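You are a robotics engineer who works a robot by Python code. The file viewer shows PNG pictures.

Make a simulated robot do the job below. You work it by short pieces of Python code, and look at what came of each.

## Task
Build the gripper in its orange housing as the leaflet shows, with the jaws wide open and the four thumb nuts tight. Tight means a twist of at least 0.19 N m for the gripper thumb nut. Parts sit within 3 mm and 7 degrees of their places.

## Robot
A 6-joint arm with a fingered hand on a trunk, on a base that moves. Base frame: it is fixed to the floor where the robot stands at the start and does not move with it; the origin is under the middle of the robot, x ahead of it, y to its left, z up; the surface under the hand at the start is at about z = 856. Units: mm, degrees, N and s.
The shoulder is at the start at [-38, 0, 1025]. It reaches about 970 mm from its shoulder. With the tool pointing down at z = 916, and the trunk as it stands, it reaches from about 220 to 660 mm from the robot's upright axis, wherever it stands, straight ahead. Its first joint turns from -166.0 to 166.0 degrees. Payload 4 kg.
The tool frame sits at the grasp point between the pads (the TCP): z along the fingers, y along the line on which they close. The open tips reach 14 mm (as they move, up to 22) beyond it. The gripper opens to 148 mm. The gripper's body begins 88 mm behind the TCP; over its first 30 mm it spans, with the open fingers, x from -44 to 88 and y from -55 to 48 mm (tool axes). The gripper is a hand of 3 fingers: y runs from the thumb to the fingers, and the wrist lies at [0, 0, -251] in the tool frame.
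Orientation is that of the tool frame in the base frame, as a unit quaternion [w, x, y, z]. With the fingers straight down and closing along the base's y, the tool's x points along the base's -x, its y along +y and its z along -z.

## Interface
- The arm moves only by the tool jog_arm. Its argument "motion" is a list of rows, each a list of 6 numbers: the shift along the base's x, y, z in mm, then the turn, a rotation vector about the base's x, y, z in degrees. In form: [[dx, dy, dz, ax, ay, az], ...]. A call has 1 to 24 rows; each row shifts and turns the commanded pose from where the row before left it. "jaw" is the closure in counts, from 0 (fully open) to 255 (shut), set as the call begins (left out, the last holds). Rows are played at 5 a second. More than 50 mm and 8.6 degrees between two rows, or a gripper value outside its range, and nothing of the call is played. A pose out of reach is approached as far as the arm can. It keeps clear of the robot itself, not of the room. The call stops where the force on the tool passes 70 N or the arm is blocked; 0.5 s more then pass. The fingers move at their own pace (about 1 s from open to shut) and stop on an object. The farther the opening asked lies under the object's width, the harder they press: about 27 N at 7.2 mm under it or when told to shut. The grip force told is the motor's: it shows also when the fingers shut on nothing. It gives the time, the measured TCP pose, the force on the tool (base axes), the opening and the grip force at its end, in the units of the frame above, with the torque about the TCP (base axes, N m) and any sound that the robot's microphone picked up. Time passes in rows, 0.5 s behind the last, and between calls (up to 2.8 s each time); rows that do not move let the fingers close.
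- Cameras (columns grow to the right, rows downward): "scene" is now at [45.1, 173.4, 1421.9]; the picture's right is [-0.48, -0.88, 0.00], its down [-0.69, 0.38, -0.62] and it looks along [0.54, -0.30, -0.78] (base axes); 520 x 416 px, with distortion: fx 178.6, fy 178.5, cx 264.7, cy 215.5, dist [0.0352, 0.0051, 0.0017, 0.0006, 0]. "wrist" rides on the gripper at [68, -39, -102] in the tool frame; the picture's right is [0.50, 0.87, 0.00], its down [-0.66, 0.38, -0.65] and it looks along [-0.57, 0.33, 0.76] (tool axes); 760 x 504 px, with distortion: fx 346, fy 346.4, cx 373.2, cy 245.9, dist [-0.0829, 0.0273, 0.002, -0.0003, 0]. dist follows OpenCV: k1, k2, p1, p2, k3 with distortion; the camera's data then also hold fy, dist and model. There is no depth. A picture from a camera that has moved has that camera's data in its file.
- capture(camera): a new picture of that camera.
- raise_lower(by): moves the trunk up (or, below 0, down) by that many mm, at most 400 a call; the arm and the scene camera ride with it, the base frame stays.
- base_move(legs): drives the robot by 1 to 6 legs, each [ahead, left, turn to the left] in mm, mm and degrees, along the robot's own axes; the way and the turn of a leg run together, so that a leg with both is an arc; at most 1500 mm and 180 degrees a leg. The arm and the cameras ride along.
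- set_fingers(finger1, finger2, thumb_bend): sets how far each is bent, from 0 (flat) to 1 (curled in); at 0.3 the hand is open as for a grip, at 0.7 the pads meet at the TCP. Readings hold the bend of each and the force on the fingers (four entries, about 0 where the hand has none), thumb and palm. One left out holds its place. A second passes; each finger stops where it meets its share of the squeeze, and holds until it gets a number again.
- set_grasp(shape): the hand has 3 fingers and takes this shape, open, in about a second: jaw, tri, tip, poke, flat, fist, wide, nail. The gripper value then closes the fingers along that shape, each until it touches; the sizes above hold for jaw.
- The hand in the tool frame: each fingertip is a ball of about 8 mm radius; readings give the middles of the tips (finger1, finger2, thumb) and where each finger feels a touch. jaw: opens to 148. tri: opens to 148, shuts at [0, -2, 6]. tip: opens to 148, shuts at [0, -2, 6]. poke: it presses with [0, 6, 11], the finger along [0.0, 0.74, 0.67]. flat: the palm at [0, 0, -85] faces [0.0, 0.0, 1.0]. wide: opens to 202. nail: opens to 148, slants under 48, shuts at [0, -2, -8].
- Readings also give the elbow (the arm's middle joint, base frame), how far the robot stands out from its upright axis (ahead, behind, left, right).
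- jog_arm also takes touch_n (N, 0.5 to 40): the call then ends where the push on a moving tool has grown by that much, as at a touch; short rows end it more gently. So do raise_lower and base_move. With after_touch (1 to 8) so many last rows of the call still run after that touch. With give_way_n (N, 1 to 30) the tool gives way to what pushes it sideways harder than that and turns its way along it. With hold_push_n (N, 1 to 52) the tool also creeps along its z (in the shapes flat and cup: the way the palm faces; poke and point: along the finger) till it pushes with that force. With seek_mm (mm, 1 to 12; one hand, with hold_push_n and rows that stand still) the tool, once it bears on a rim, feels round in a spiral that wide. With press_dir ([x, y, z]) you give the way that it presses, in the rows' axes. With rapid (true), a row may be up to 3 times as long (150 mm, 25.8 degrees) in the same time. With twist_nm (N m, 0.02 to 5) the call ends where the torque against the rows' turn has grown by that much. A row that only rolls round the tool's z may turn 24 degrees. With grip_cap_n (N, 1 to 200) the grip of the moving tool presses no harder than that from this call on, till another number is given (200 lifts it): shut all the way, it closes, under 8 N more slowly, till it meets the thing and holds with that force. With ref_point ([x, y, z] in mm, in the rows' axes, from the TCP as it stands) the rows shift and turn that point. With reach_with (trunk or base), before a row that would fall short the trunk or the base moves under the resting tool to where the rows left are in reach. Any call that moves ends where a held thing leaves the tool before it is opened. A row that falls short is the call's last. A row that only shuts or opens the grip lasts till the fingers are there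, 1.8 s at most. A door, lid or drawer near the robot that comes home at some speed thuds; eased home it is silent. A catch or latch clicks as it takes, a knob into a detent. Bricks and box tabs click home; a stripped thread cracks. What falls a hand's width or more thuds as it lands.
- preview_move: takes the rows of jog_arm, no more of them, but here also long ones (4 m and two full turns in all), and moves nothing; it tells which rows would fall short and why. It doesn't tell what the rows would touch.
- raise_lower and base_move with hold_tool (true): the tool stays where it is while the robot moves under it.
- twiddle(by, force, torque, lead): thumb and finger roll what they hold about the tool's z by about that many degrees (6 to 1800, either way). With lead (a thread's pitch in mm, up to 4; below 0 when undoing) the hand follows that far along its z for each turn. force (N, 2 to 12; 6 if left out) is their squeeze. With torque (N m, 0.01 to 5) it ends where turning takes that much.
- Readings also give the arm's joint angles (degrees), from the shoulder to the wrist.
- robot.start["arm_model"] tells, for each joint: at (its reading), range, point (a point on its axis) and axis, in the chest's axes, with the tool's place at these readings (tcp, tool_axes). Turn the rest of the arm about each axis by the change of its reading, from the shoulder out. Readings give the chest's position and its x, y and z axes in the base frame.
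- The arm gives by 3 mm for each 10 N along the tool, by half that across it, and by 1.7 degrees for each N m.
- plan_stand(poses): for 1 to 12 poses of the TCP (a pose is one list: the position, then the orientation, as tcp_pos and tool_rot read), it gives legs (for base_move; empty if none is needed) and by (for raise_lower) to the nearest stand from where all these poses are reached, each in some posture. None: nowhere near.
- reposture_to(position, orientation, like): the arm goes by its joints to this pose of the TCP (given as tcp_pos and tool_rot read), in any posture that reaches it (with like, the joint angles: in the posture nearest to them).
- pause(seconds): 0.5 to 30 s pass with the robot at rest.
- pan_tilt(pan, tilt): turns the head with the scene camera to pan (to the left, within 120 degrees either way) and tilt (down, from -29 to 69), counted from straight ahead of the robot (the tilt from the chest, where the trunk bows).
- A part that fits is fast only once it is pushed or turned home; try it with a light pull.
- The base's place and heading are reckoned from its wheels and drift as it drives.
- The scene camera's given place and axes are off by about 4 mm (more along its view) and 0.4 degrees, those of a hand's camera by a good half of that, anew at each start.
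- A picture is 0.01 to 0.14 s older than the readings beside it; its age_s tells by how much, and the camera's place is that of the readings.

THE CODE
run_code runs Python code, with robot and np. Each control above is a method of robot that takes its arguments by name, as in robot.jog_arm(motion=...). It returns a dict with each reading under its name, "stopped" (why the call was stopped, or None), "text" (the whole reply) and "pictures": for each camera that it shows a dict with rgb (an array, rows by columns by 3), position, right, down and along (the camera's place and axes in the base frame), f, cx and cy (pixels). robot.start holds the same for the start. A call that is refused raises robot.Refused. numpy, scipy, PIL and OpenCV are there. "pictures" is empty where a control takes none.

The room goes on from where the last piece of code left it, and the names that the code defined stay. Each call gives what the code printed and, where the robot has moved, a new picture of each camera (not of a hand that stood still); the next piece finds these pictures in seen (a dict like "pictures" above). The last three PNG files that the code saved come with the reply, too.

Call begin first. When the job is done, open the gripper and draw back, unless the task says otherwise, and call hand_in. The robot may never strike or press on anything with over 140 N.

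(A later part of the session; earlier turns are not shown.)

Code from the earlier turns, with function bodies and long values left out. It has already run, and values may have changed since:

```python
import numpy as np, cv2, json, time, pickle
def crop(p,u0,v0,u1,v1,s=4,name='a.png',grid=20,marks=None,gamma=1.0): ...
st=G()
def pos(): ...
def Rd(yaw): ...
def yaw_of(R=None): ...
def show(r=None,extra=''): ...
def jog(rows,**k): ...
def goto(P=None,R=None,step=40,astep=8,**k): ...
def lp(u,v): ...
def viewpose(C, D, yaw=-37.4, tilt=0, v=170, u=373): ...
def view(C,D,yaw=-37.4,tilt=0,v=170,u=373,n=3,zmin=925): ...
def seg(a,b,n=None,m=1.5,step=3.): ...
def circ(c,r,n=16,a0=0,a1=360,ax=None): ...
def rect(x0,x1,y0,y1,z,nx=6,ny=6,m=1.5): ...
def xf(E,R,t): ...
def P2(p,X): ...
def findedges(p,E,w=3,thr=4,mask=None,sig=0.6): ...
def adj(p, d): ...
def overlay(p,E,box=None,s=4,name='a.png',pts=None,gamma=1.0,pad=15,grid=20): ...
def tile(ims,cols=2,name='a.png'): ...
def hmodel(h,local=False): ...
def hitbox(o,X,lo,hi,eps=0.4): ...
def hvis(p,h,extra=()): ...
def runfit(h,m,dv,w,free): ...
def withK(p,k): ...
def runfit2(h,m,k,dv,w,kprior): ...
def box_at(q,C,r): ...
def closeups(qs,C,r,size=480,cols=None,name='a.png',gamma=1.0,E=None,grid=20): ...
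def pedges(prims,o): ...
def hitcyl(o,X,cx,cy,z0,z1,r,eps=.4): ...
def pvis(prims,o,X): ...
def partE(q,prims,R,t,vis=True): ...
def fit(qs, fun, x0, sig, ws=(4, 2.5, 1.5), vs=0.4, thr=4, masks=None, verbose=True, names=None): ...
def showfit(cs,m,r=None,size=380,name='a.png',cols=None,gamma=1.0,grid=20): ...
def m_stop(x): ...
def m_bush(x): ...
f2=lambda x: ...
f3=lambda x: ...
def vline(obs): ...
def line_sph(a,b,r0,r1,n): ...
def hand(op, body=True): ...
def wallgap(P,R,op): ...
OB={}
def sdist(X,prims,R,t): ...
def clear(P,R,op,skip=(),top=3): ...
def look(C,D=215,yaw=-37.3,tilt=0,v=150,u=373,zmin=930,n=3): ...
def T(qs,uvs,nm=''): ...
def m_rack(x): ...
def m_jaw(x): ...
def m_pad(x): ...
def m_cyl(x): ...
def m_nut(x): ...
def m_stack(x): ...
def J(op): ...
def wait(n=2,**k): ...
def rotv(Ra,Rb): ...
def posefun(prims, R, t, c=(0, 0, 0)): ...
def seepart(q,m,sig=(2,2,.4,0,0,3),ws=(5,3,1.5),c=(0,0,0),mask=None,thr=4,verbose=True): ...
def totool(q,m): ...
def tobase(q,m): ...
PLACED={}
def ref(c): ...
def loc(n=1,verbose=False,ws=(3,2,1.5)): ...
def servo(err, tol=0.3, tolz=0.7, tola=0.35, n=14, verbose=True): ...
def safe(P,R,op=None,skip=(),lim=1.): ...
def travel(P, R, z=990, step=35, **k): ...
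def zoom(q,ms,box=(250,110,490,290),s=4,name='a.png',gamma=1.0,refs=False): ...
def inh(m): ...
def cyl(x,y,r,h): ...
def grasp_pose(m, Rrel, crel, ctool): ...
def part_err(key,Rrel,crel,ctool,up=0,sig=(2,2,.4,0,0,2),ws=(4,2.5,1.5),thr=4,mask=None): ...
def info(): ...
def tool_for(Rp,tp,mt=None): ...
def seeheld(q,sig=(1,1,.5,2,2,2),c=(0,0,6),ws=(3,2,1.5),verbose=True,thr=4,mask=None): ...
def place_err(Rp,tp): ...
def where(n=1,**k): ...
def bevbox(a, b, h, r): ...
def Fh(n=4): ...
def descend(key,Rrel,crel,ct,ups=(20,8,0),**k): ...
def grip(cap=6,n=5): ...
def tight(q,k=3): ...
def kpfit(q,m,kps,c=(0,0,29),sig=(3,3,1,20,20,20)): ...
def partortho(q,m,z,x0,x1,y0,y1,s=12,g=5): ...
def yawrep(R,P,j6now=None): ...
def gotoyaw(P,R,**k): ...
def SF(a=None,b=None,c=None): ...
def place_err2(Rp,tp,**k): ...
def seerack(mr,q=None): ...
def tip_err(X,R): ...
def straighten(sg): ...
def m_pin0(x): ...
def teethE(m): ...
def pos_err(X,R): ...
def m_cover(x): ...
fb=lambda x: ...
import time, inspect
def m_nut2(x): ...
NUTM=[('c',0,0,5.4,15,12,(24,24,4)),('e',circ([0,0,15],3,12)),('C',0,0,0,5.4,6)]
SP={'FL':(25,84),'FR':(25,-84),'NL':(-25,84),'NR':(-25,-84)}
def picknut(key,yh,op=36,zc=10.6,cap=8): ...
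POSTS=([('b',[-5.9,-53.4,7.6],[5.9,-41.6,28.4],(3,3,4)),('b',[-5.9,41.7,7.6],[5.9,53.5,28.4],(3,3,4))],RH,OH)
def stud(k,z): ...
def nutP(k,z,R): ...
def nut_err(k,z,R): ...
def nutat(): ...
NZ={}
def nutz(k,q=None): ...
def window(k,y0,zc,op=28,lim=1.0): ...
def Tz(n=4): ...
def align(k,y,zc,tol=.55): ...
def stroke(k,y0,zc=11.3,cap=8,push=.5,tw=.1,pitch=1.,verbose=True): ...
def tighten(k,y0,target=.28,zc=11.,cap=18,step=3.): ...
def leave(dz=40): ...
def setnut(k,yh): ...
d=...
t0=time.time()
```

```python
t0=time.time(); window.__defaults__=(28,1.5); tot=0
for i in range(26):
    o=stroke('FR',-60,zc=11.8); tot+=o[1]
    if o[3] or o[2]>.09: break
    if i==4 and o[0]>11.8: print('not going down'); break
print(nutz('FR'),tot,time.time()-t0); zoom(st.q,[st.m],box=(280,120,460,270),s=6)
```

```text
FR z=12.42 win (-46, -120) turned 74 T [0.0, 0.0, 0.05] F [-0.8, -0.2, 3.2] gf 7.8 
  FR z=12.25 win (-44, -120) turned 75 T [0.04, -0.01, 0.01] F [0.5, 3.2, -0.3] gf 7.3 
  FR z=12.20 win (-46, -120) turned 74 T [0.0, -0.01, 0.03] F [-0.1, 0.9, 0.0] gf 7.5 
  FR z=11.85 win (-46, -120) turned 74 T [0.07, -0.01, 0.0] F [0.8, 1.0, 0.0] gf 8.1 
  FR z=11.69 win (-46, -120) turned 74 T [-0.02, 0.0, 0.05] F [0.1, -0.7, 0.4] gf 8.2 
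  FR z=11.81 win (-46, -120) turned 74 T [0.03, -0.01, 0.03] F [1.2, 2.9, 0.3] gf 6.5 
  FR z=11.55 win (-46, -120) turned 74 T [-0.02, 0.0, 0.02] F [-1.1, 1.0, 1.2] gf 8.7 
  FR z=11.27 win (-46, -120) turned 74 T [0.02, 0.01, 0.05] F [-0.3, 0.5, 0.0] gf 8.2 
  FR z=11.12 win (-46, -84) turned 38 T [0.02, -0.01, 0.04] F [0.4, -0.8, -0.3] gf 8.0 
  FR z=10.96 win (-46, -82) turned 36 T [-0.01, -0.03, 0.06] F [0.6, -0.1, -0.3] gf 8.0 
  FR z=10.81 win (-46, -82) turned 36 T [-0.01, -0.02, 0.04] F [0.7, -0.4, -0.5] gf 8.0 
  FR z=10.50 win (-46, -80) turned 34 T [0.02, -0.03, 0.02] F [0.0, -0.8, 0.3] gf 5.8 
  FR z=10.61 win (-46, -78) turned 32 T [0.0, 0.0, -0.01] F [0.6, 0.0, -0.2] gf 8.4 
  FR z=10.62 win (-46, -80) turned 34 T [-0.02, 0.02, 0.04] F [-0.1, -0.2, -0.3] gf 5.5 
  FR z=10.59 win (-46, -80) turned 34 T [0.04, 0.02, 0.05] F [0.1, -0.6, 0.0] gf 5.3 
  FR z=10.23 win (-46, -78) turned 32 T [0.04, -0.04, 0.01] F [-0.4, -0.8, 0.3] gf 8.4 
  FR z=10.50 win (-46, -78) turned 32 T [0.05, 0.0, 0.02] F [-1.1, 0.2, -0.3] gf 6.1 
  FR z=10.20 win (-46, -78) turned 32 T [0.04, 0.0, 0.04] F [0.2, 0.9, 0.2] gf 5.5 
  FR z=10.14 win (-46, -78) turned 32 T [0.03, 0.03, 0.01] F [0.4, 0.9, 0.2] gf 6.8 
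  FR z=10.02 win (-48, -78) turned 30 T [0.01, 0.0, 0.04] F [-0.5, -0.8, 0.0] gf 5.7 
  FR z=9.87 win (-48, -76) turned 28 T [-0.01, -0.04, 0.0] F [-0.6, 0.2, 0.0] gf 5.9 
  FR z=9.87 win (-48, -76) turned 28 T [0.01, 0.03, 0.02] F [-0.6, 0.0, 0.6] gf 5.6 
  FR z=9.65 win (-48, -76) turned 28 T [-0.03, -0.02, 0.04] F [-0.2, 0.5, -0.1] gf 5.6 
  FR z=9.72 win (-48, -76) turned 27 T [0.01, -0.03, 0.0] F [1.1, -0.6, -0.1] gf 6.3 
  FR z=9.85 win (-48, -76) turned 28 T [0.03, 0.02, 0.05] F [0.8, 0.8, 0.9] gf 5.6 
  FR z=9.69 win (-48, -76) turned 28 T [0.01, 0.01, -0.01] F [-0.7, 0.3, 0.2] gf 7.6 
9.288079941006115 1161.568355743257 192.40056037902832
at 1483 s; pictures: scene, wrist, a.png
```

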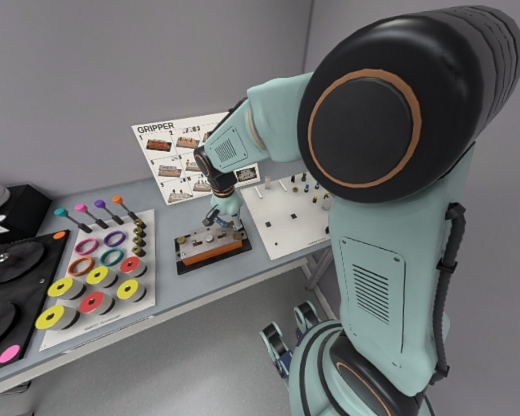

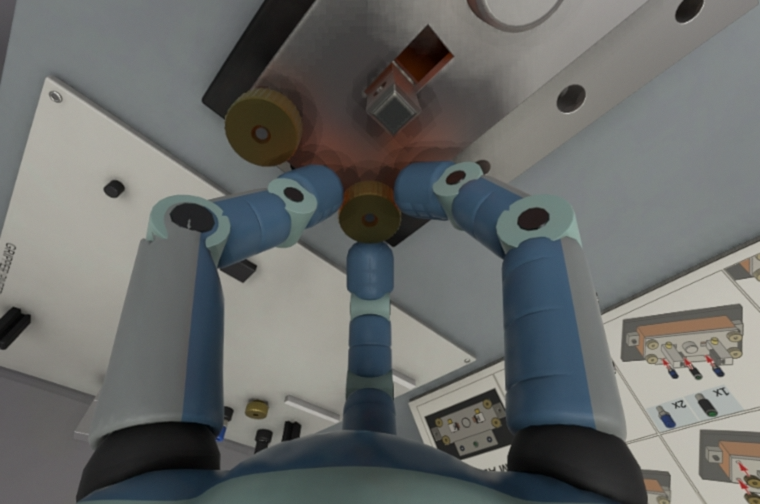

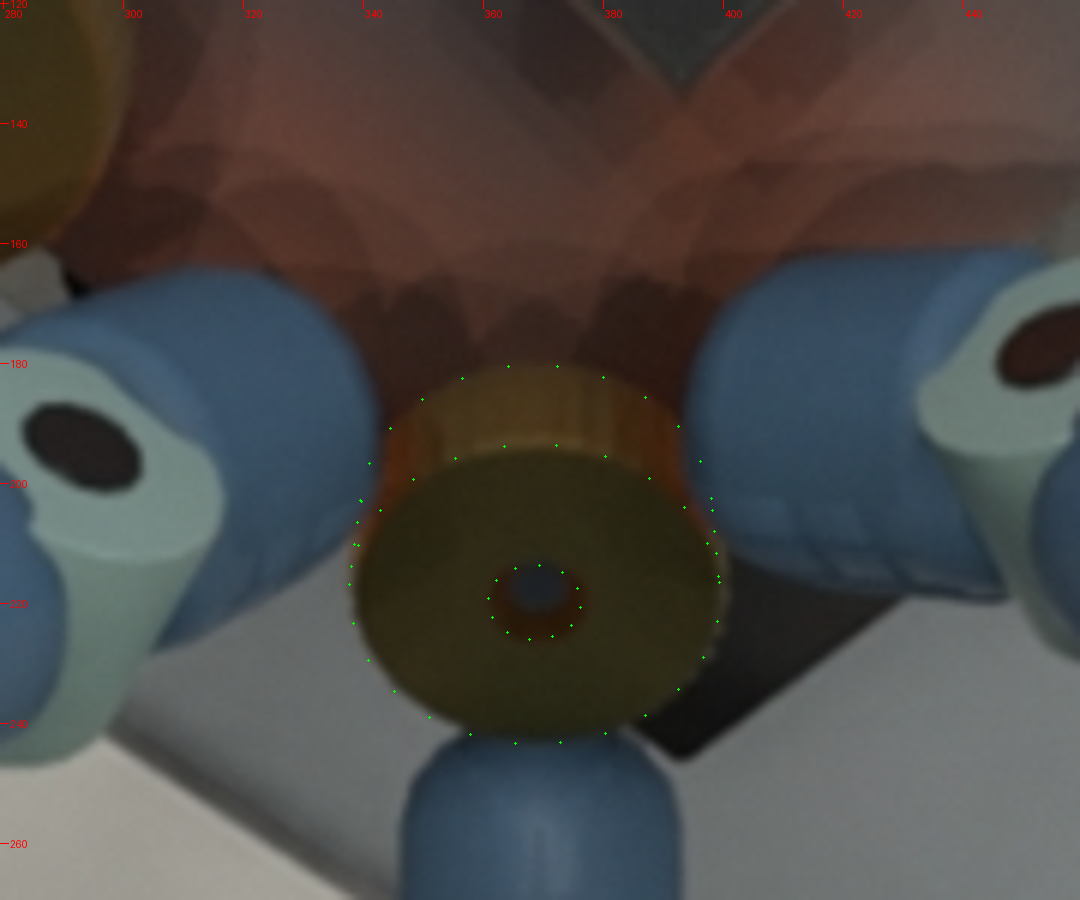

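```python
t0=time.time()
for i in range(30):
    o=stroke('FR',-60,zc=11.8); tot+=o[1]
    if o[3] or o[2]>.09: break
print(nutz('FR'),tot,time.time()-t0); zoom(st.q,[st.m],box=(280,120,460,270),s=6)
```

```text
FR z=9.63 win (-48, -74) turned 26 T [0.03, -0.01, 0.04] F [0.6, 0.4, -0.7] gf 7.8 
  FR z=9.33 win (-48, -76) turned 28 T [-0.01, 0.04, 0.01] F [-1.4, -1.2, 0.1] gf 8.3 
  FR z=9.56 win (-48, -74) turned 26 T [0.03, -0.02, 0.03] F [0.5, 0.4, 0.3] gf 6.1 
  FR z=9.42 win (-48, -76) turned 28 T [0.02, -0.01, 0.01] F [-0.5, -1.1, 0.4] gf 8.0 
  FR z=9.35 win (-48, -74) turned 26 T [0.03, -0.01, 0.01] F [0.2, -0.2, 1.0] gf 6.0 
  FR z=9.35 win (-48, -74) turned 25 T [-0.01, 0.02, -0.01] F [-0.2, -1.3, -0.5] gf 5.5 
  FR z=9.30 win (-48, -74) turned 26 T [0.0, 0.03, 0.0] F [-0.5, -0.8, 1.0] gf 8.2 
  FR z=9.41 win (-48, -74) turned 26 T [0.05, -0.02, 0.01] F [1.4, 0.7, -0.4] gf 8.1 
  FR z=9.18 win (-48, -74) turned 26 T [0.02, 0.03, 0.01] F [0.6, 2.9, 0.3] gf 7.5 
  FR z=9.23 win (-48, -74) turned 26 T [-0.03, -0.03, 0.05] F [0.6, 1.0, 0.0] gf 8.1 
  FR z=9.07 win (-48, -74) turned 26 T [-0.01, -0.01, 0.02] F [0.3, -0.4, -0.5] gf 6.3 
  FR z=9.01 win (-48, -74) turned 26 T [-0.04, -0.03, 0.05] F [0.9, -0.5, 0.7] gf 7.7 
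  FR z=8.92 win (-48, -74) turned 26 T [0.02, 0.03, 0.05] F [0.6, -0.2, 0.9] gf 6.2 
  FR z=8.83 win (-48, -74) turned 26 T [-0.01, 0.02, 0.05] F [0.1, 0.2, 0.9] gf 7.3 
  FR z=8.97 win (-48, -74) turned 26 T [0.02, 0.0, 0.05] F [0.1, 0.5, -0.6] gf 7.7 
  FR z=8.80 win (-48, -74) turned 26 T [-0.03, -0.02, 0.06] F [0.7, -0.9, -0.8] gf 6.3 
  FR z=8.88 win (-48, -74) turned 26 T [0.0, 0.01, 0.07] F [0.9, 1.5, -0.3] gf 7.4 
  FR z=8.94 win (-48, -74) turned 26 T [0.03, -0.01, 0.11] F [0.3, 0.5, 0.3] gf 7.6 stopped in row 4: the torque grew by the amount asked; the commanded pose is now the measured one
8.700154766591252 1632.8878650357499 147.6995394229889
at 1577 s; pictures: scene, wrist, a.png
```

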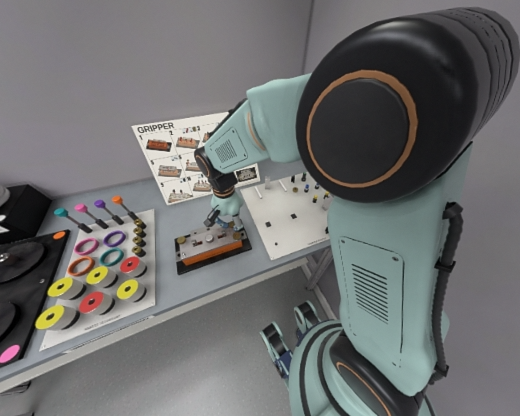

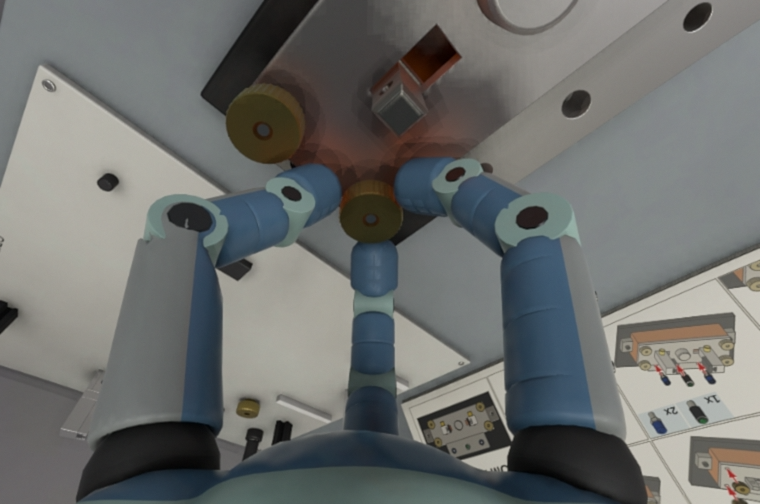

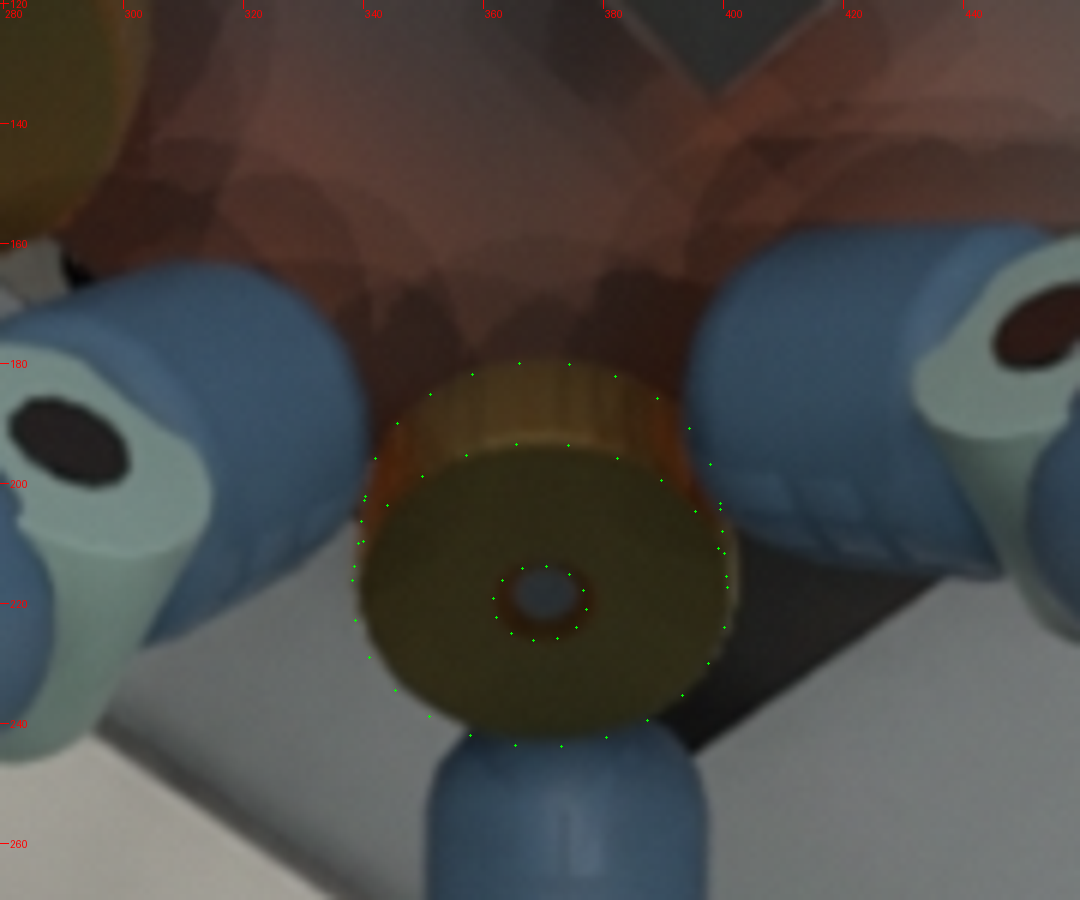

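```python
t0=time.time()
for i in range(12):
    d,log=tighten('FR',-60,target=.27,step=5.2,zc=11.3)
    if d: break
print(d,nutz('FR'),time.time()-t0)
```

```text
FR z 8.92 T0 0.017 [(np.float64(5.3), -0.032), (np.float64(10.2), 0.041), (np.float64(15.4), 0.101), (np.float64(20.6), 0.111)] 
 t=1590 P [415.7, 99.1, 928.3] yaw -75.9 z [0.003, -0.002, -1.0] F [-0.6, -0.9, 0.1] T [0.06, 0.0, 0.11] op 19.9 gf 18.0 ff [16.1, 16.4, 0.1, 0.0, 16.6, 0.0]  
   FR z 8.74 T0 -0.012 [(np.float64(5.1), 0.134), (np.float64(10.2), 0.132), (np.float64(15.6), 0.097), (np.float64(20.7), 0.067)] 
 t=1605 P [416.0, 98.4, 929.0] yaw -76.0 z [-0.002, 0.004, -1.0] F [2.6, -1.5, 0.8] T [0.02, -0.01, 0.06] op 19.7 gf 18.1 ff [17.8, 14.5, 0.0, 0.0, 17.2, 0.0]  
   FR z 8.75 T0 0.010 [(np.float64(5.1), 0.11), (np.float64(10.5), 0.152), (np.float64(15.5), 0.14), (np.float64(21.0), 0.045)] 
 t=1620 P [413.6, 98.0, 929.2] yaw -76.4 z [-0.001, -0.002, -1.0] F [-3.4, -3.0, -0.7] T [-0.02, -0.01, 0.03] op 20.1 gf 17.7 ff [18.6, 17.9, 0.1, 0.0, 12.4, 0.0]  
   FR z 8.90 T0 -0.003 [(np.float64(5.1), 0.096), (np.float64(10.2), 0.191), (np.float64(15.3), 0.213), (np.float64(20.7), 0.218)] 
 t=1634 P [416.5, 98.5, 927.6] yaw -76.0 z [-0.002, 0.007, -1.0] F [-0.4, 0.5, 0.0] T [0.01, 0.01, 0.18] op 22.0 gf 18.1 ff [14.8, 15.5, 0.0, 0.1, 17.4, 0.0]  
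   FR z 8.80 T0 0.002 [(np.float64(4.9), 0.023), (np.float64(10.2), 0.098), (np.float64(15.1), 0.153), (np.float64(20.4), 0.166)] 
 t=1649 P [415.3, 97.5, 928.1] yaw -75.7 z [-0.002, 0.001, -1.0] F [1.1, -0.7, 2.7] T [0.01, 0.04, 0.14] op 24.1 gf 17.4 ff [15.4, 14.8, 0.1, 0.0, 16.0, 0.0]  
   FR z 8.73 T0 0.012 [(np.float64(5.4), -0.022), (np.float64(10.4), 0.086), (np.float64(15.4), 0.141), (np.float64(20.4), 0.146)] 
 t=1664 P [415.2, 97.6, 928.3] yaw -75.7 z [0.008, -0.006, -1.0] F [1.6, 2.0, -1.4] T [0.06, -0.02, 0.13] op 24.6 gf 18.1 ff [17.3, 13.6, 0.0, 0.0, 15.1, 0.0]  
   FR z 8.67 T0 0.017 [(np.float64(4.9), 0.028), (np.float64(10.3), 0.043), (np.float64(15.1), 0.116), (np.float64(20.1), 0.153)] 
 t=1678 P [416.5, 98.4, 929.0] yaw -75.5 z [0.004, 0.005, -1.0] F [-0.3, 0.3, -0.5] T [0.03, 0.01, 0.22] op 26.0 gf 18.0 ff [14.5, 14.1, 0.0, 0.1, 14.0, 0.0]  
   FR z 8.74 T0 0.017 [(np.float64(4.7), 0.028), (np.float64(10.0), 0.096), (np.float64(15.0), 0.086), (np.float64(20.3), 0.113)] 
 t=1692 P [416.6, 98.3, 926.6] yaw -75.6 z [-0.005, 0.004, -1.0] F [0.6, -0.6, 0.4] T [0.01, 0.04, 0.11] op 26.6 gf 17.6 ff [13.8, 12.9, 0.0, 0.1, 15.3, 0.0]  
   FR z 8.94 T0 0.002 [(np.float64(5.2), 0.048), (np.float64(10.0), 0.111), (np.float64(15.0), 0.133), (np.float64(20.5), 0.191)] 
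 t=1707 P [414.3, 98.1, 929.1] yaw -75.9 z [0.004, -0.001, -1.0] F [1.7, -0.4, -0.2] T [-0.01, 0.01, 0.16] op 25.9 gf 18.3 ff [16.3, 16.2, 0.0, 0.0, 14.1, 0.0]  
   FR z 8.75 T0 0.003 [(np.float64(5.2), 0.109), (np.float64(10.2), 0.094), (np.float64(15.7), 0.092), (np.float64(20.9), 0.122)] 
 t=1720 P [416.2, 98.7, 928.2] yaw -76.2 z [0.004, 0.002, -1.0] F [3.3, 0.9, 0.4] T [0.0, 0.0, 0.14] op 26.0 gf 18.4 ff [15.8, 13.6, 0.0, 0.0, 12.3, 0.1]  
   FR z 8.71 T0 0.028 [(np.float64(5.1), 0.039), (np.float64(10.2), 0.099), (np.float64(15.2), 0.109), (np.float64(20.4), 0.079)] 
 t=1735 P [413.9, 98.7, 929.2] yaw -75.8 z [-0.001, -0.002, -1.0] F [-0.1, -0.7, 0.4] T [0.03, 0.0, 0.11] op 25.6 gf 18.6 ff [16.6, 15.0, 0.0, 0.0, 13.3, 0.0]  
   FR z 8.88 T0 0.005 [(np.float64(4.5), 0.035), (np.float64(9.6), 0.095), (np.float64(15.0), 0.08), (np.float64(20.0), 0.125)] 
 t=1750 P [416.5, 98.5, 926.7] yaw -75.4 z [-0.004, -0.005, -1.0] F [-1.9, -2.5, 0.8] T [0.01, -0.02, 0.1] op 25.7 gf 18.2 ff [15.1, 13.4, 0.1, 0.1, 17.8, 0.0]  
False 8.908976407670819 260.23223423957825
at 1750 s; pictures: scene, wrist
```

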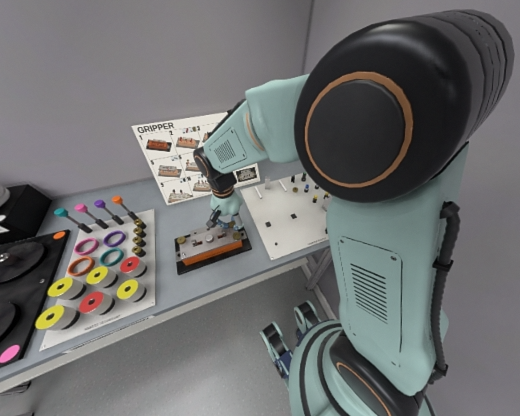

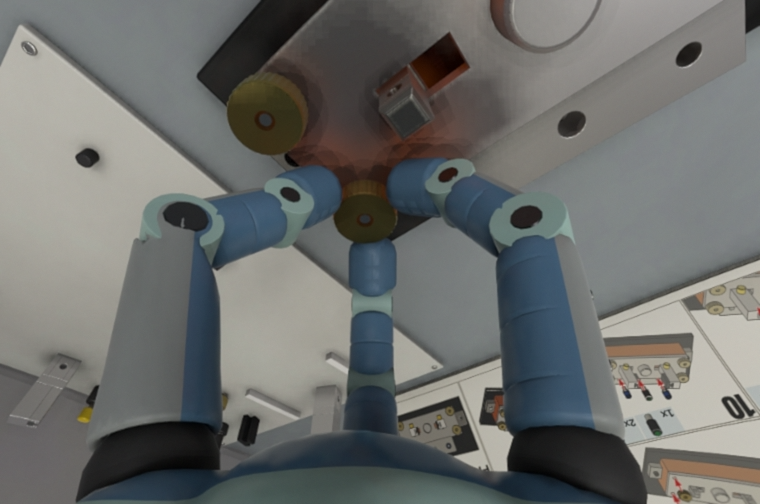

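```python
info(); print(st.r['bend'],st.r['shape'])
wait(3,jaw=J(33)); info(); print(st.r['bend'])
leave(30); info()
wait(3,jaw=J(60)); info(); wait(3,jaw=J(28)); info(); print(st.r['bend'])
q=loc(3,verbose=True); print(nutz('FR',q)); zoom(q,[st.m,OB['nNR']],box=(180,20,580,300),s=3,refs=True)
```

```text
tips [[16.9, 5.7, 5.3], [-14.7, 10.5, 3.9], [0.8, -21.2, 4.3]] touch [[11.0, 3.0, 4.1], [-8.9, 5.9, 4.9], [1.0, -14.1, 4.2]] op 27.6 gf 0.1 ff [0.5, 1.0, 0.0, 0.0, 1.5, 0.1] F [-0.7, -1.64, 0.84]
[0.65, 0.65, 0.62] tip
   tips [[19.1, 8.5, 5.8], [-16.1, 11.4, 3.6], [0.4, -22.3, 3.4]] touch None op 34.2 gf 0.1 ff [0.1, 0.0, 0.0, 0.1, 0.2, 0.0] F [-0.12, -0.56, -0.14]
[0.64, 0.64, 0.6]
   tips [[20.7, 10.9, 6.2], [-19.8, 12.2, 5.0], [0.4, -24.6, 6.3]] touch None op 32.5 gf 0.1 ff [0.0, 0.0, 0.0, 0.0, 0.1, 0.0] F [1.2, -1.0, 0.1]
   tips [[33.4, 18.9, 5.8], [-31.9, 18.9, 6.1], [0.4, -38.0, 6.1]] touch None op 59.7 gf 0.0 ff [0.0, 0.0, 0.0, 0.1, 0.0, 0.0] F [-0.04, -0.03, -0.11]
   tips [[18.5, 10.4, 5.5], [-17.6, 9.4, 6.0], [0.2, -22.0, 5.8]] touch None op 27.3 gf 0.1 ff [0.0, 0.0, 0.1, 0.0, 0.0, 0.0] F [0.04, 0.04, 0.06]
[0.63, 0.63, 0.62]
  loc n=129 in=99 med=0.22 d [-0.02  0.07  0.04  0.93  0.91 -0.13] P_h [ 26.27 -83.67  53.84] yaw_h -68.33 z [-0.0047, -0.0004, -1.0]
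8.662929625927175
at 1755 s; pictures: scene, wrist, a.png
```

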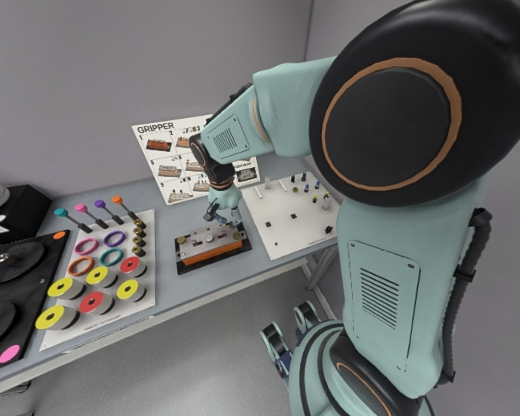

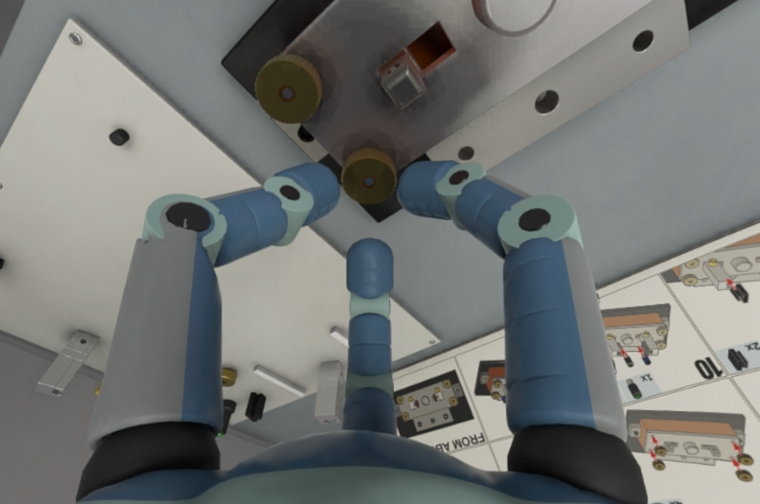

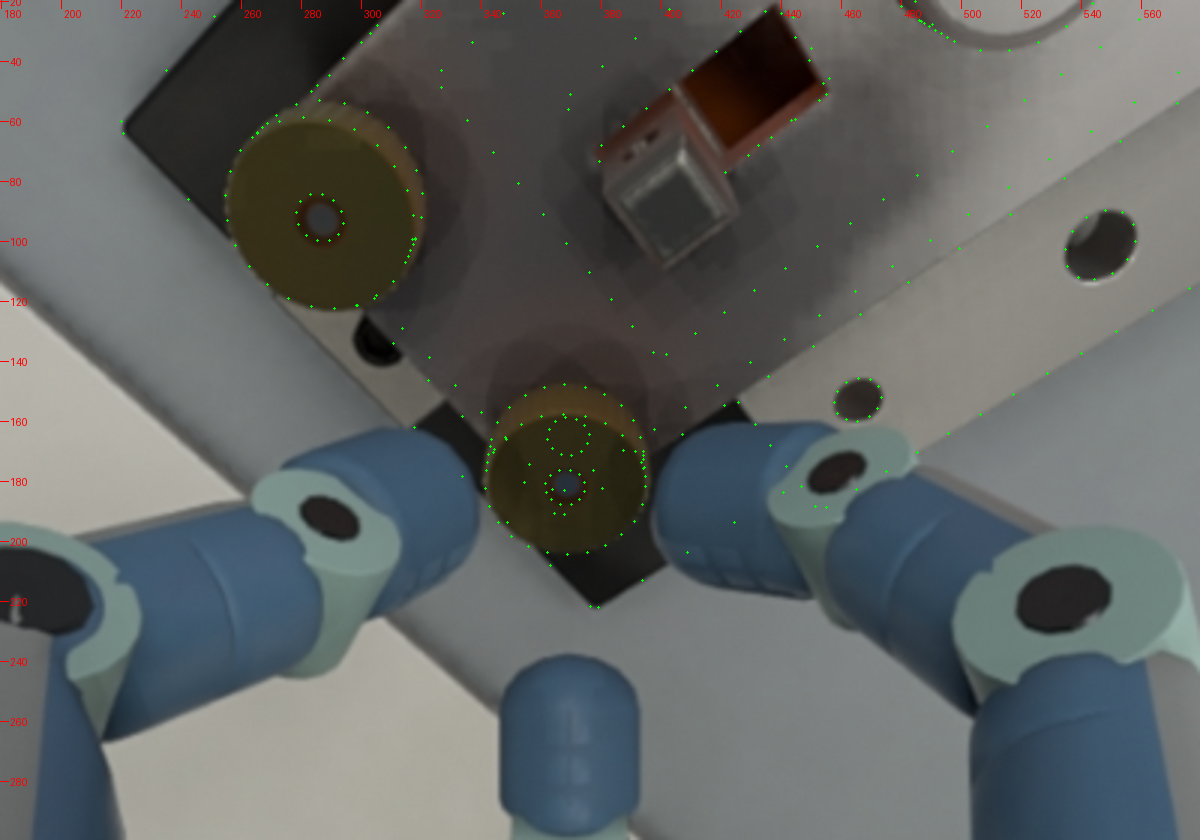

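```python
src='''
KNOWN=set(st.r.keys())|{'touch','mean force','fingers rolled','strokes',"joints allow a turn about the tool's z of"}
st.heard=[]
def upd(r):
    st.r=r
    for k in r:
        if k not in KNOWN: print('   NEW',k,r[k],'t',r.get('time')); st.heard.append((r.get('time'),k,r[k]))
    return r
def firm(k,y0,target=.27,zc=11.,cap=18,step=4.,op=29):
    # starts and ends lifted
    a,b=window(k,y0,zc,op,1.0); b=window(k,y0,zc,27,1.0)[1]
    wait(2,jaw=J(60)); wait(2,jaw=J(op))
    R=Rd(a+TH); goto(stud(k,NZ[k]+zc+6+16),R,step=15)
    align(k,a,zc+14,tol=.5)
    r=jog([[0,0,-3.5]]*4,touch_n=3)
    if r['stopped']: show()
    q=align(k,a,zc,tol=.45); z=nutz(k,q); T0=Tz(6); assert not st.r.get('touch') or max(st.r['finger forces'])<1,'touching'
    wait(4,jaw=255,grip_cap_n=6); wait(4,grip_cap_n=cap); log=[]; done=False; a=yaw_of()-TH
    while yaw_of()-TH-b>1.5:
        s=min(step if log else 2*step,yaw_of()-TH-b)
        r=jog([[0,0,0,0,0,-s/2]]*2,twist_nm=.25); t=(Tz(3)*3+r['ft_torque'][2])/4-T0
        if t>target-.03: t=(t*4+(Tz(6)-T0)*6)/10
        log.append((round(float(a-(yaw_of()-TH)),1),round(t,3)))
        if t>target or r['stopped']: done=t>target; break
    print('  ',k,'z %.2f T0 %.3f'%(z,T0),log,r['stopped'] or '','op',st.r['opening'],st.r['finger forces'])
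    wait(3,jaw=J(29)); ff=st.r['finger forces']
    if max(ff)>.4: print('   still touching',ff); wait(2,jaw=J(32))
    leave(20); return done,log
'''
open('lib19.py','w').write(src); exec(src)
t0=time.time()
for i in range(3):
    d,log=firm('FR',-60)
    if d: break
print(d,time.time()-t0)
```

```text
FR z 8.80 T0 0.005 [(8.1, -0.015), (12.0, 0.068), (15.8, 0.16), (19.9, 0.202), (23.7, 0.222), (26.1, 0.222)]  op 21.8 [16.0, 16.2, 0.1, 0.0, 17.0, 0.0]
   FR z 8.75 T0 0.000 [(7.7, 0.142), (11.8, 0.137), (16.3, 0.033), (20.1, 0.01), (23.9, -0.003), (26.1, 0.055)]  op 21.1 [18.6, 15.0, 0.0, 0.1, 17.5, 0.0]
   FR z 8.69 T0 0.017 [(7.8, 0.108), (11.9, 0.123), (16.2, 0.023), (19.9, -0.059), (23.8, -0.004), (26.1, 0.078)]  op 21.0 [18.0, 11.3, 0.1, 0.1, 17.8, 0.0]
False 92.99523425102234
at 1830 s; pictures: scene, wrist
```

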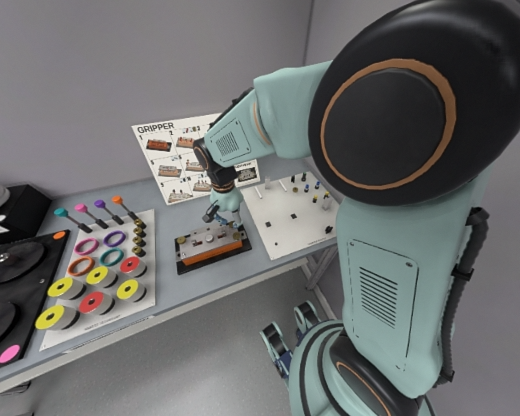

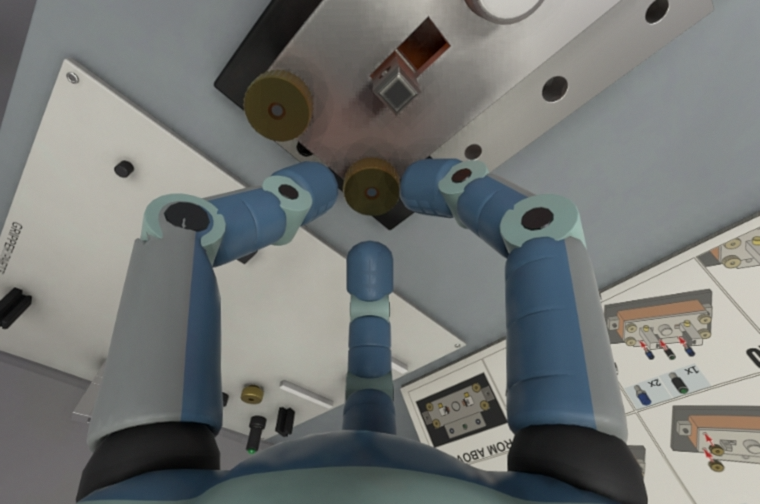

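```python
k='FR'; zc=11.; op=29
a,b=window(k,-60,zc,op,1.0); b=window(k,-60,zc,27,1.0)[1]; print(a,b)
wait(2,jaw=J(60)); wait(2,jaw=J(op))
R=Rd(a+TH); goto(stud(k,NZ[k]+zc+6+16),R,step=15); align(k,a,zc+14,tol=.5); r=jog([[0,0,-3.5]]*4,touch_n=3)
q=align(k,a,zc,tol=.45); z=nutz(k,q); T0=Tz(4); info()
ims=[crop(snap(1),280,140,480,290,s=2.4,name=None,gamma=.6)]
wait(4,jaw=255,grip_cap_n=6); print('T',Tz(3)-T0); info(); ims.append(crop(snap(1),280,140,480,290,s=2.4,name=None,gamma=.6))
wait(4,grip_cap_n=18); print('T',Tz(3)-T0); info(); ims.append(crop(snap(1),280,140,480,290,s=2.4,name=None,gamma=.6))
for i in range(6):
    r=jog([[0,0,0,0,0,-2.15]]*2,twist_nm=.25); t=Tz(4)-T0; print(i,'T %.3f'%t); info(); ims.append(crop(snap(1),280,140,480,290,s=2.4,name=None,gamma=.6))
    if t>.27: break
print(st.r['text'])
tile(ims,3,'a.png')
```

```text
-48 -74
   tips [[19.6, 10.6, 5.6], [-19.4, 10.3, 5.8], [0.0, -22.2, 6.8]] touch None op 28.8 gf 0.0 ff [0.0, 0.1, 0.0, 0.0, 0.0, 0.0] F [-0.25, 0.16, -0.26]
T 0.0058333333333333345
   tips [[15.9, 9.3, 6.1], [-15.7, 8.7, 5.9], [0.2, -18.8, 5.4]] touch [[11.0, 7.4, 5.8], [-10.8, 6.5, 5.4], [1.6, -12.4, 6.4]] op 21.8 gf 4.2 ff [3.6, 3.3, 0.0, 0.0, 3.3, 0.0] F [-0.06, 0.37, -0.69]
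T 0.0725
   tips [[16.3, 9.0, 4.6], [-14.9, 9.0, 5.1], [0.8, -16.1, 5.0]] touch [[11.1, 7.0, 5.4], [-11.0, 5.7, 4.6], [0.7, -12.3, 5.2]] op 21.1 gf 18.6 ff [16.1, 15.3, 0.1, 0.0, 16.0, 0.0] F [-0.69, -0.5, -0.12]
0 T 0.153
   tips [[16.6, 7.6, 5.1], [-14.9, 9.6, 4.6], [0.1, -17.0, 5.2]] touch [[10.7, 6.7, 5.2], [-11.6, 5.8, 4.5], [0.6, -10.9, 5.0]] op 20.1 gf 18.1 ff [17.0, 15.0, 0.0, 0.0, 15.9, 0.0] F [-0.48, -0.51, -2.09]
1 T 0.150
   tips [[17.1, 7.0, 5.8], [-15.4, 7.4, 4.8], [0.2, -16.6, 4.9]] touch [[12.4, 7.1, 5.8], [-9.0, 6.3, 4.8], [0.5, -10.8, 4.8]] op 19.7 gf 18.8 ff [19.5, 14.9, 0.1, 0.0, 14.0, 0.1] F [-3.64, -0.66, -0.07]
2 T 0.110
   tips [[12.9, 13.2, 4.4], [-13.8, 8.3, 4.7], [0.0, -16.9, 5.1]] touch [[9.6, 9.9, 5.1], [-9.2, 7.0, 4.9], [0.2, -11.4, 4.9]] op 21.3 gf 18.3 ff [18.2, 13.7, 0.0, 0.0, 14.4, 0.0] F [0.19, -2.66, -0.2]
3 T -0.065
   tips [[15.2, 10.2, 4.6], [-13.4, 8.6, 4.7], [-0.5, -17.1, 5.6]] touch [[11.4, 8.2, 5.5], [-8.9, 7.2, 5.1], [0.8, -12.5, 4.8]] op 20.6 gf 18.2 ff [17.8, 12.8, 0.0, 0.1, 16.5, 0.0] F [0.25, -4.12, 0.34]
4 T -0.023
   tips [[15.5, 9.1, 5.4], [-14.0, 9.5, 5.1], [-0.2, -15.7, 4.9]] touch [[11.1, 6.8, 5.1], [-8.3, 7.5, 5.4], [-0.3, -11.8, 5.2]] op 20.6 gf 18.3 ff [18.0, 11.2, 0.1, 0.0, 17.2, 0.0] F [1.83, -1.22, 0.1]
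5 T 0.048
   tips [[15.7, 8.8, 4.8], [-14.6, 9.0, 5.9], [0.7, -17.5, 4.8]] touch [[10.2, 7.0, 4.9], [-10.6, 6.2, 5.0], [0.1, -12.0, 5.1]] op 20.7 gf 17.8 ff [17.2, 12.3, 0.0, 0.1, 17.4, 0.0] F [2.34, -0.9, 0.01]
time: 1859.6
tcp_pos: [415.9, 98.1, 929.0]
tool_rot: [-0.001, 0.651, 0.759, -0.002]
contact_force: [2.6, -1.0, 0.4]
mean force: [2.34, -0.9, 0.01]
ft_torque: [0.03, -0.04, 0.08]
opening: 20.7
grip_force: 17.8
shape: tip
bend: [0.65, 0.66, 0.65]
finger forces: [17.2, 12.3, 0.0, 0.1, 17.4, 0.0]
fingertips: [[15.7, 8.8, 4.8], [-14.6, 9.0, 5.9], [0.7, -17.5, 4.8]]
touch: [[10.2, 7.0, 4.9], [-10.6, 6.2, 5.0], [0.1, -12.0, 5.1]]
joint angles: [-13.2, 10.3, 0.0, 107.0, -3.1, 52.6, 6.0]
elbow: [126.5, 25.2, 1360.7]
joints allow a turn about the tool's z of: [160.0, -180.0]
trunk travel left (down, up): [-175.0, 142.0]
robot x, y, heading: [-2.3, -0.4, -0.1]
stands out: [470.0, 313.0, 356.0, 260.0]
chest position: [-67.4, -0.3, 1030.1]
chest axes: [[0.9822, 0.0, -0.1878], [0.0, 1.0, 0.0], [0.1878, 0.0, 0.9822]]
head pan, tilt: [-28.8, 51.8]
at 1860 s; pictures: scene, wrist, a.png
```

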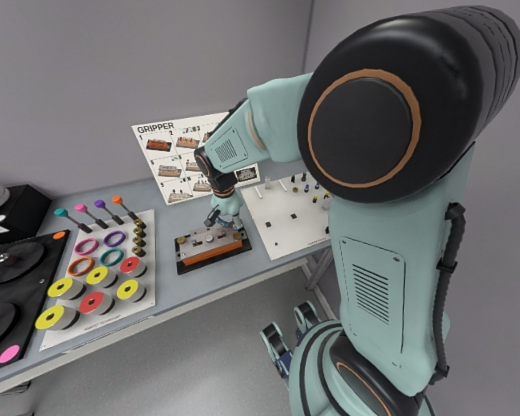

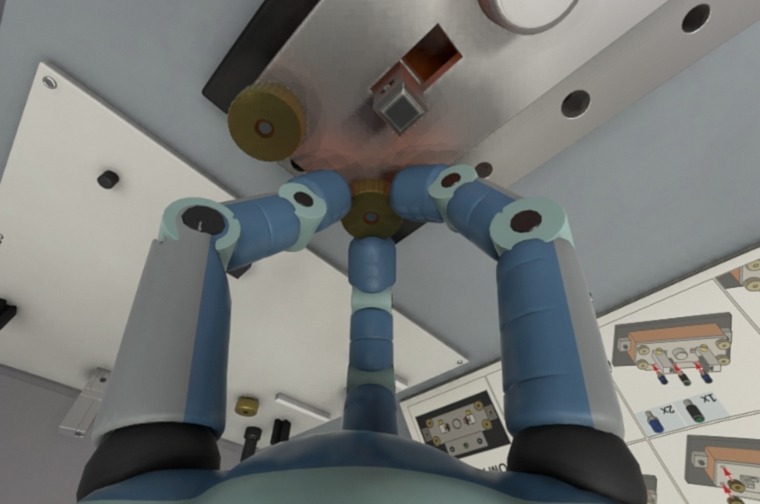

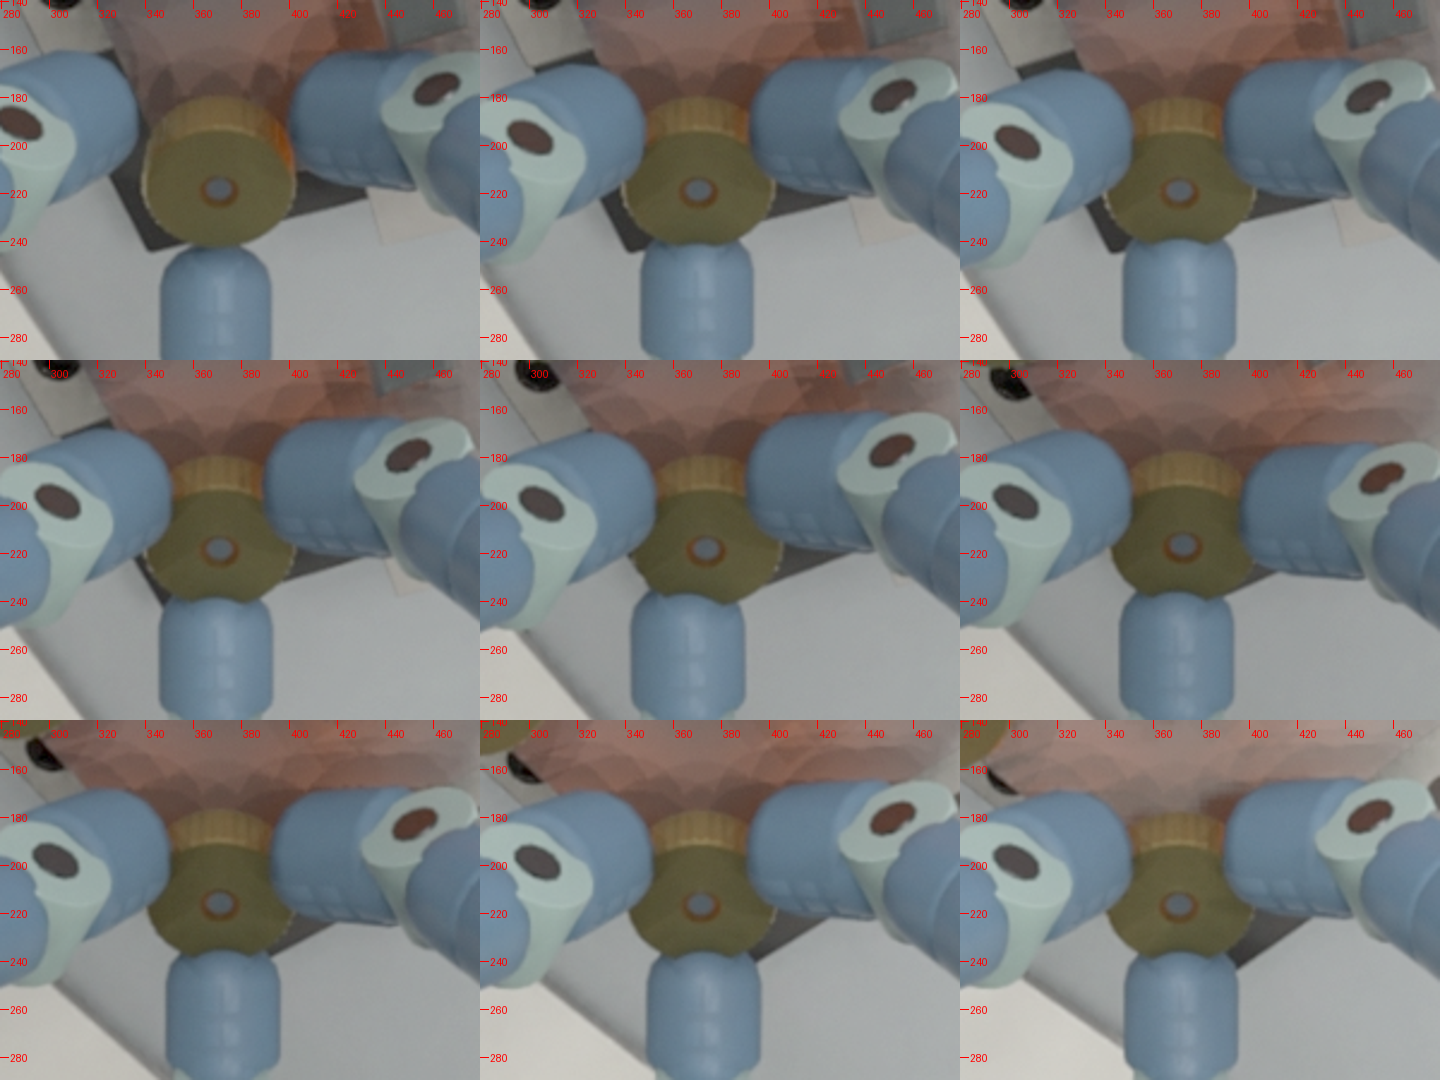

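```python
b2=window(k,-60,zc,21,1.0)[1]; print(b2,yaw_of()-TH)
t=0
while yaw_of()-TH-b2>1.5:
    s=min(3.5,yaw_of()-TH-b2)
    r=jog([[0,0,0,0,0,-s/2]]*2,twist_nm=.25); t=Tz(5)-T0; print('yaw %.1f T %.3f'%(yaw_of()-TH,t)); info()
    if t>.265: break
```

```text
-120 -73.9038790898727
yaw -77.1 T 0.149
   tips [[16.3, 8.0, 5.4], [-14.6, 9.0, 5.9], [0.7, -17.5, 4.8]] touch [[10.9, 5.7, 4.5], [-10.7, 5.8, 5.2], [1.4, -11.5, 4.7]] op 20.4 gf 18.2 ff [17.1, 13.8, 0.1, 0.0, 17.6, 0.0] F [2.87, -0.23, 0.08]
yaw -80.6 T 0.232
   tips [[16.3, 8.0, 5.4], [-14.3, 8.4, 5.8], [0.7, -17.5, 4.8]] touch [[10.7, 5.6, 5.2], [-9.6, 5.5, 5.6], [1.6, -11.6, 5.3]] op 21.2 gf 17.4 ff [18.0, 14.5, 0.0, 0.0, 17.8, 0.0] F [2.06, 2.0, -0.33]
   NEW stopped in row 1 the held thing left the tool; the commanded pose is now the measured one t 1872.0
yaw -84.4 T 0.018
   tips [[8.5, -6.1, 4.9], [-7.5, -4.4, 4.9], [-0.7, -12.8, 8.3]] touch [None, [-5.3, -3.0, 10.7], None] op 0.2 gf 0.1 ff [0.1, 11.0, 0.1, 0.1, 0.0, 0.0] F [-8.43, -0.91, 7.38]
yaw -87.6 T 0.051
   tips [[8.9, -7.4, 4.7], [-6.4, -3.7, 4.6], [-0.7, -11.2, 7.4]] touch None op 0.2 gf 18.4 ff [0.0, 0.0, 0.0, 0.1, 0.0, 0.0] F [-11.12, -0.02, 8.27]
yaw -91.3 T 0.081
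   tips [[8.9, -7.4, 4.7], [-6.4, -3.7, 4.6], [-0.7, -11.2, 7.4]] touch None op 0.2 gf 17.7 ff [0.0, 0.1, 0.0, 0.1, 0.0, 0.0] F [-10.81, -0.38, 7.83]
yaw -94.8 T 0.089
   tips [[8.9, -7.4, 4.7], [-6.4, -3.7, 4.6], [-0.7, -11.2, 7.4]] touch None op 0.2 gf 18.0 ff [0.0, 0.0, 0.0, 0.0, 0.0, 0.0] F [-13.22, -1.22, 7.52]
yaw -98.1 T 0.080
   tips [[9.4, -7.4, 4.9], [-7.6, -3.1, 5.1], [-0.7, -11.2, 7.4]] touch None op 0.2 gf 17.7 ff [0.1, 0.0, 0.1, 0.1, 0.0, 0.0] F [-13.1, -1.26, 8.24]
yaw -101.7 T 0.118
   tips [[9.0, -8.1, 4.6], [-7.6, -3.1, 5.1], [-0.7, -11.2, 7.4]] touch None op 0.2 gf 17.9 ff [0.1, 0.0, 0.0, 0.0, 0.1, 0.0] F [-13.59, -3.39, 7.97]
yaw -105.0 T 0.089
   tips [[7.7, -6.8, 5.4], [-6.2, -2.9, 5.5], [-0.5, -10.2, 7.4]] touch None op 0.2 gf 17.5 ff [0.0, 0.1, 0.0, 0.0, 0.1, 0.1] F [-13.69, -0.81, 7.61]
yaw -108.5 T 0.118
   tips [[8.0, -8.1, 4.0], [-5.1, -3.4, 4.9], [-0.5, -10.2, 7.4]] touch None op 0.2 gf 18.2 ff [0.1, 0.0, 0.0, 0.1, 0.1, 0.0] F [-15.74, 0.68, 8.26]
yaw -112.3 T 0.135
   tips [[8.0, -8.1, 4.0], [-5.1, -3.4, 4.9], [-0.5, -10.2, 7.4]] touch None op 0.2 gf 18.1 ff [0.0, 0.1, 0.0, 0.0, 0.0, 0.0] F [-16.63, 1.45, 8.79]
yaw -115.8 T 0.149
   tips [[8.0, -8.1, 4.0], [-5.1, -3.4, 4.9], [-0.5, -10.2, 7.4]] touch None op 0.2 gf 17.5 ff [0.1, 0.0, 0.0, 0.0, 0.0, 0.0] F [-16.15, 2.02, 8.7]
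yaw -119.3 T 0.118
   tips [[8.0, -8.1, 4.0], [-5.1, -3.4, 4.9], [-0.5, -12.1, 8.1]] touch None op 0.2 gf 17.7 ff [0.1, 0.1, 0.0, 0.0, 0.0, 0.0] F [-16.53, 2.66, 8.85]
at 1895 s; pictures: scene, wrist
```

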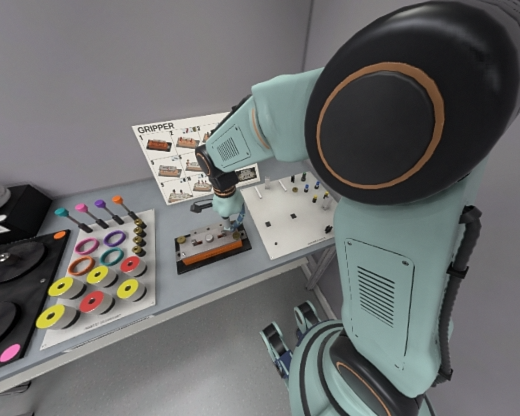

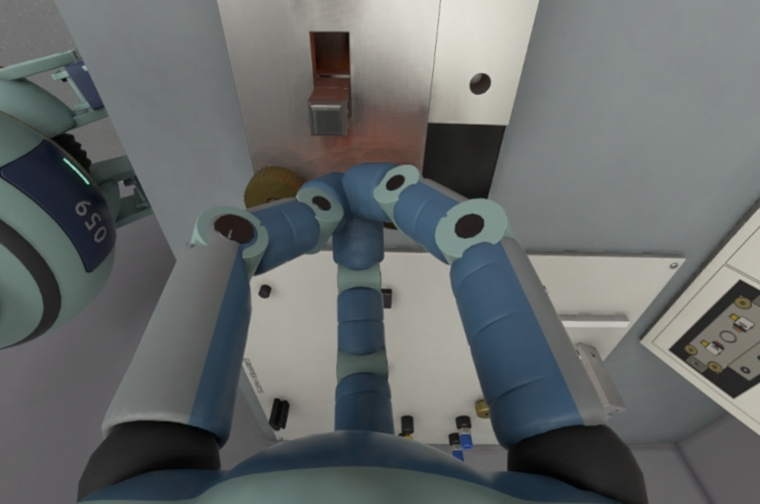

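```python
r=jog([[0,0,4]]*6); show(); wait(3,jaw=J(60),grip_cap_n=6); leave(25); wait(3,jaw=0); show()
qa=look(h2b([0,-60,15]),D=190,yaw=-37.3,tilt=0,v=170); qa=loc(3,verbose=True)
qb_=look(h2b([0,-60,15]),D=190,yaw=-127.3,tilt=0,v=170); qb_=loc(3,verbose=True)
qc_=look(h2b([0,-60,15]),D=190,yaw=52.7,tilt=0,v=170); qc_=loc(3,verbose=True)
for k in ('NR','FR'):
    x,cs=fit([qa,qb_,qc_],lambda x:(NUTM,np.eye(3),h2b(x)),[SP[k][0],SP[k][1],7.8],[1,1,1],ws=(3,2,1.5),vs=.1)
x,cs=fit([qa,qb_,qc_],lambda x:([('b',[-5.9,-5.9,7.6],[5.9,5.9,x[2]],(3,3,4))],RH,h2b([x[0],x[1],0])),[0,-47.5,28],[1,1,1],ws=(3,2,1.5),vs=.1)
tile([zoom(q,[OB['nNR'],(NUTM,np.eye(3),stud('FR',7.6)),POSTS],box=(250,80,490,280),s=3,name=None) for q in (qa,qb_,qc_)],2)
```

```text
t=1896 P [410.9, 97.2, 956.6] yaw -126.8 z [-0.008, 0.007, -1.0] F [0.5, 0.3, -0.3] T [0.01, 0.0, 0.01] op 0.2 gf 18.2 ff [0.1, 0.1, 0.0, 0.1, 0.0, 0.0]  
 t=1901 P [409.8, 98.6, 979.5] yaw -126.8 z [-0.008, 0.007, -1.0] F [0.6, 0.2, 0.0] T [0.06, 0.02, -0.02] op 148.2 gf 0.0 ff [0.0, 0.0, 0.1, 0.0, 0.0, 0.0]  
  loc n=297 in=224 med=0.22 d [ 0.04  0.08  0.09  0.11  0.59 -0.19] P_h [ -8.94 -61.05  82.23] yaw_h -29.79 z [0.0013, 0.0025, -1.0]
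  loc n=143 in=98 med=0.22 d [-0.05  0.07 -0.04  0.57  0.06 -0.51] P_h [  1.21 -48.54  79.33] yaw_h -119.92 z [-0.0049, -0.0038, -1.0]
  loc n=299 in=203 med=0.26 d [ 0.06  0.09 -0.    0.03 -1.08 -0.21] P_h [ -1.76 -70.59  78.63] yaw_h 59.79 z [-0.0017, 0.0019, -1.0]
  fit  [-24.52 -83.98   7.84] +- [0.07 0.07 0.14] n=143 in=103 med=0.27
  fit  [ 25.3  -84.04   7.89] +- [0.08 0.08 0.14] n=155 in=111 med=0.33
  fit  [  0.36 -47.63  27.77] +- [0.09 0.12 0.22] n=52 in=30 med=0.37
at 1912 s; pictures: scene, wrist, a.png
```

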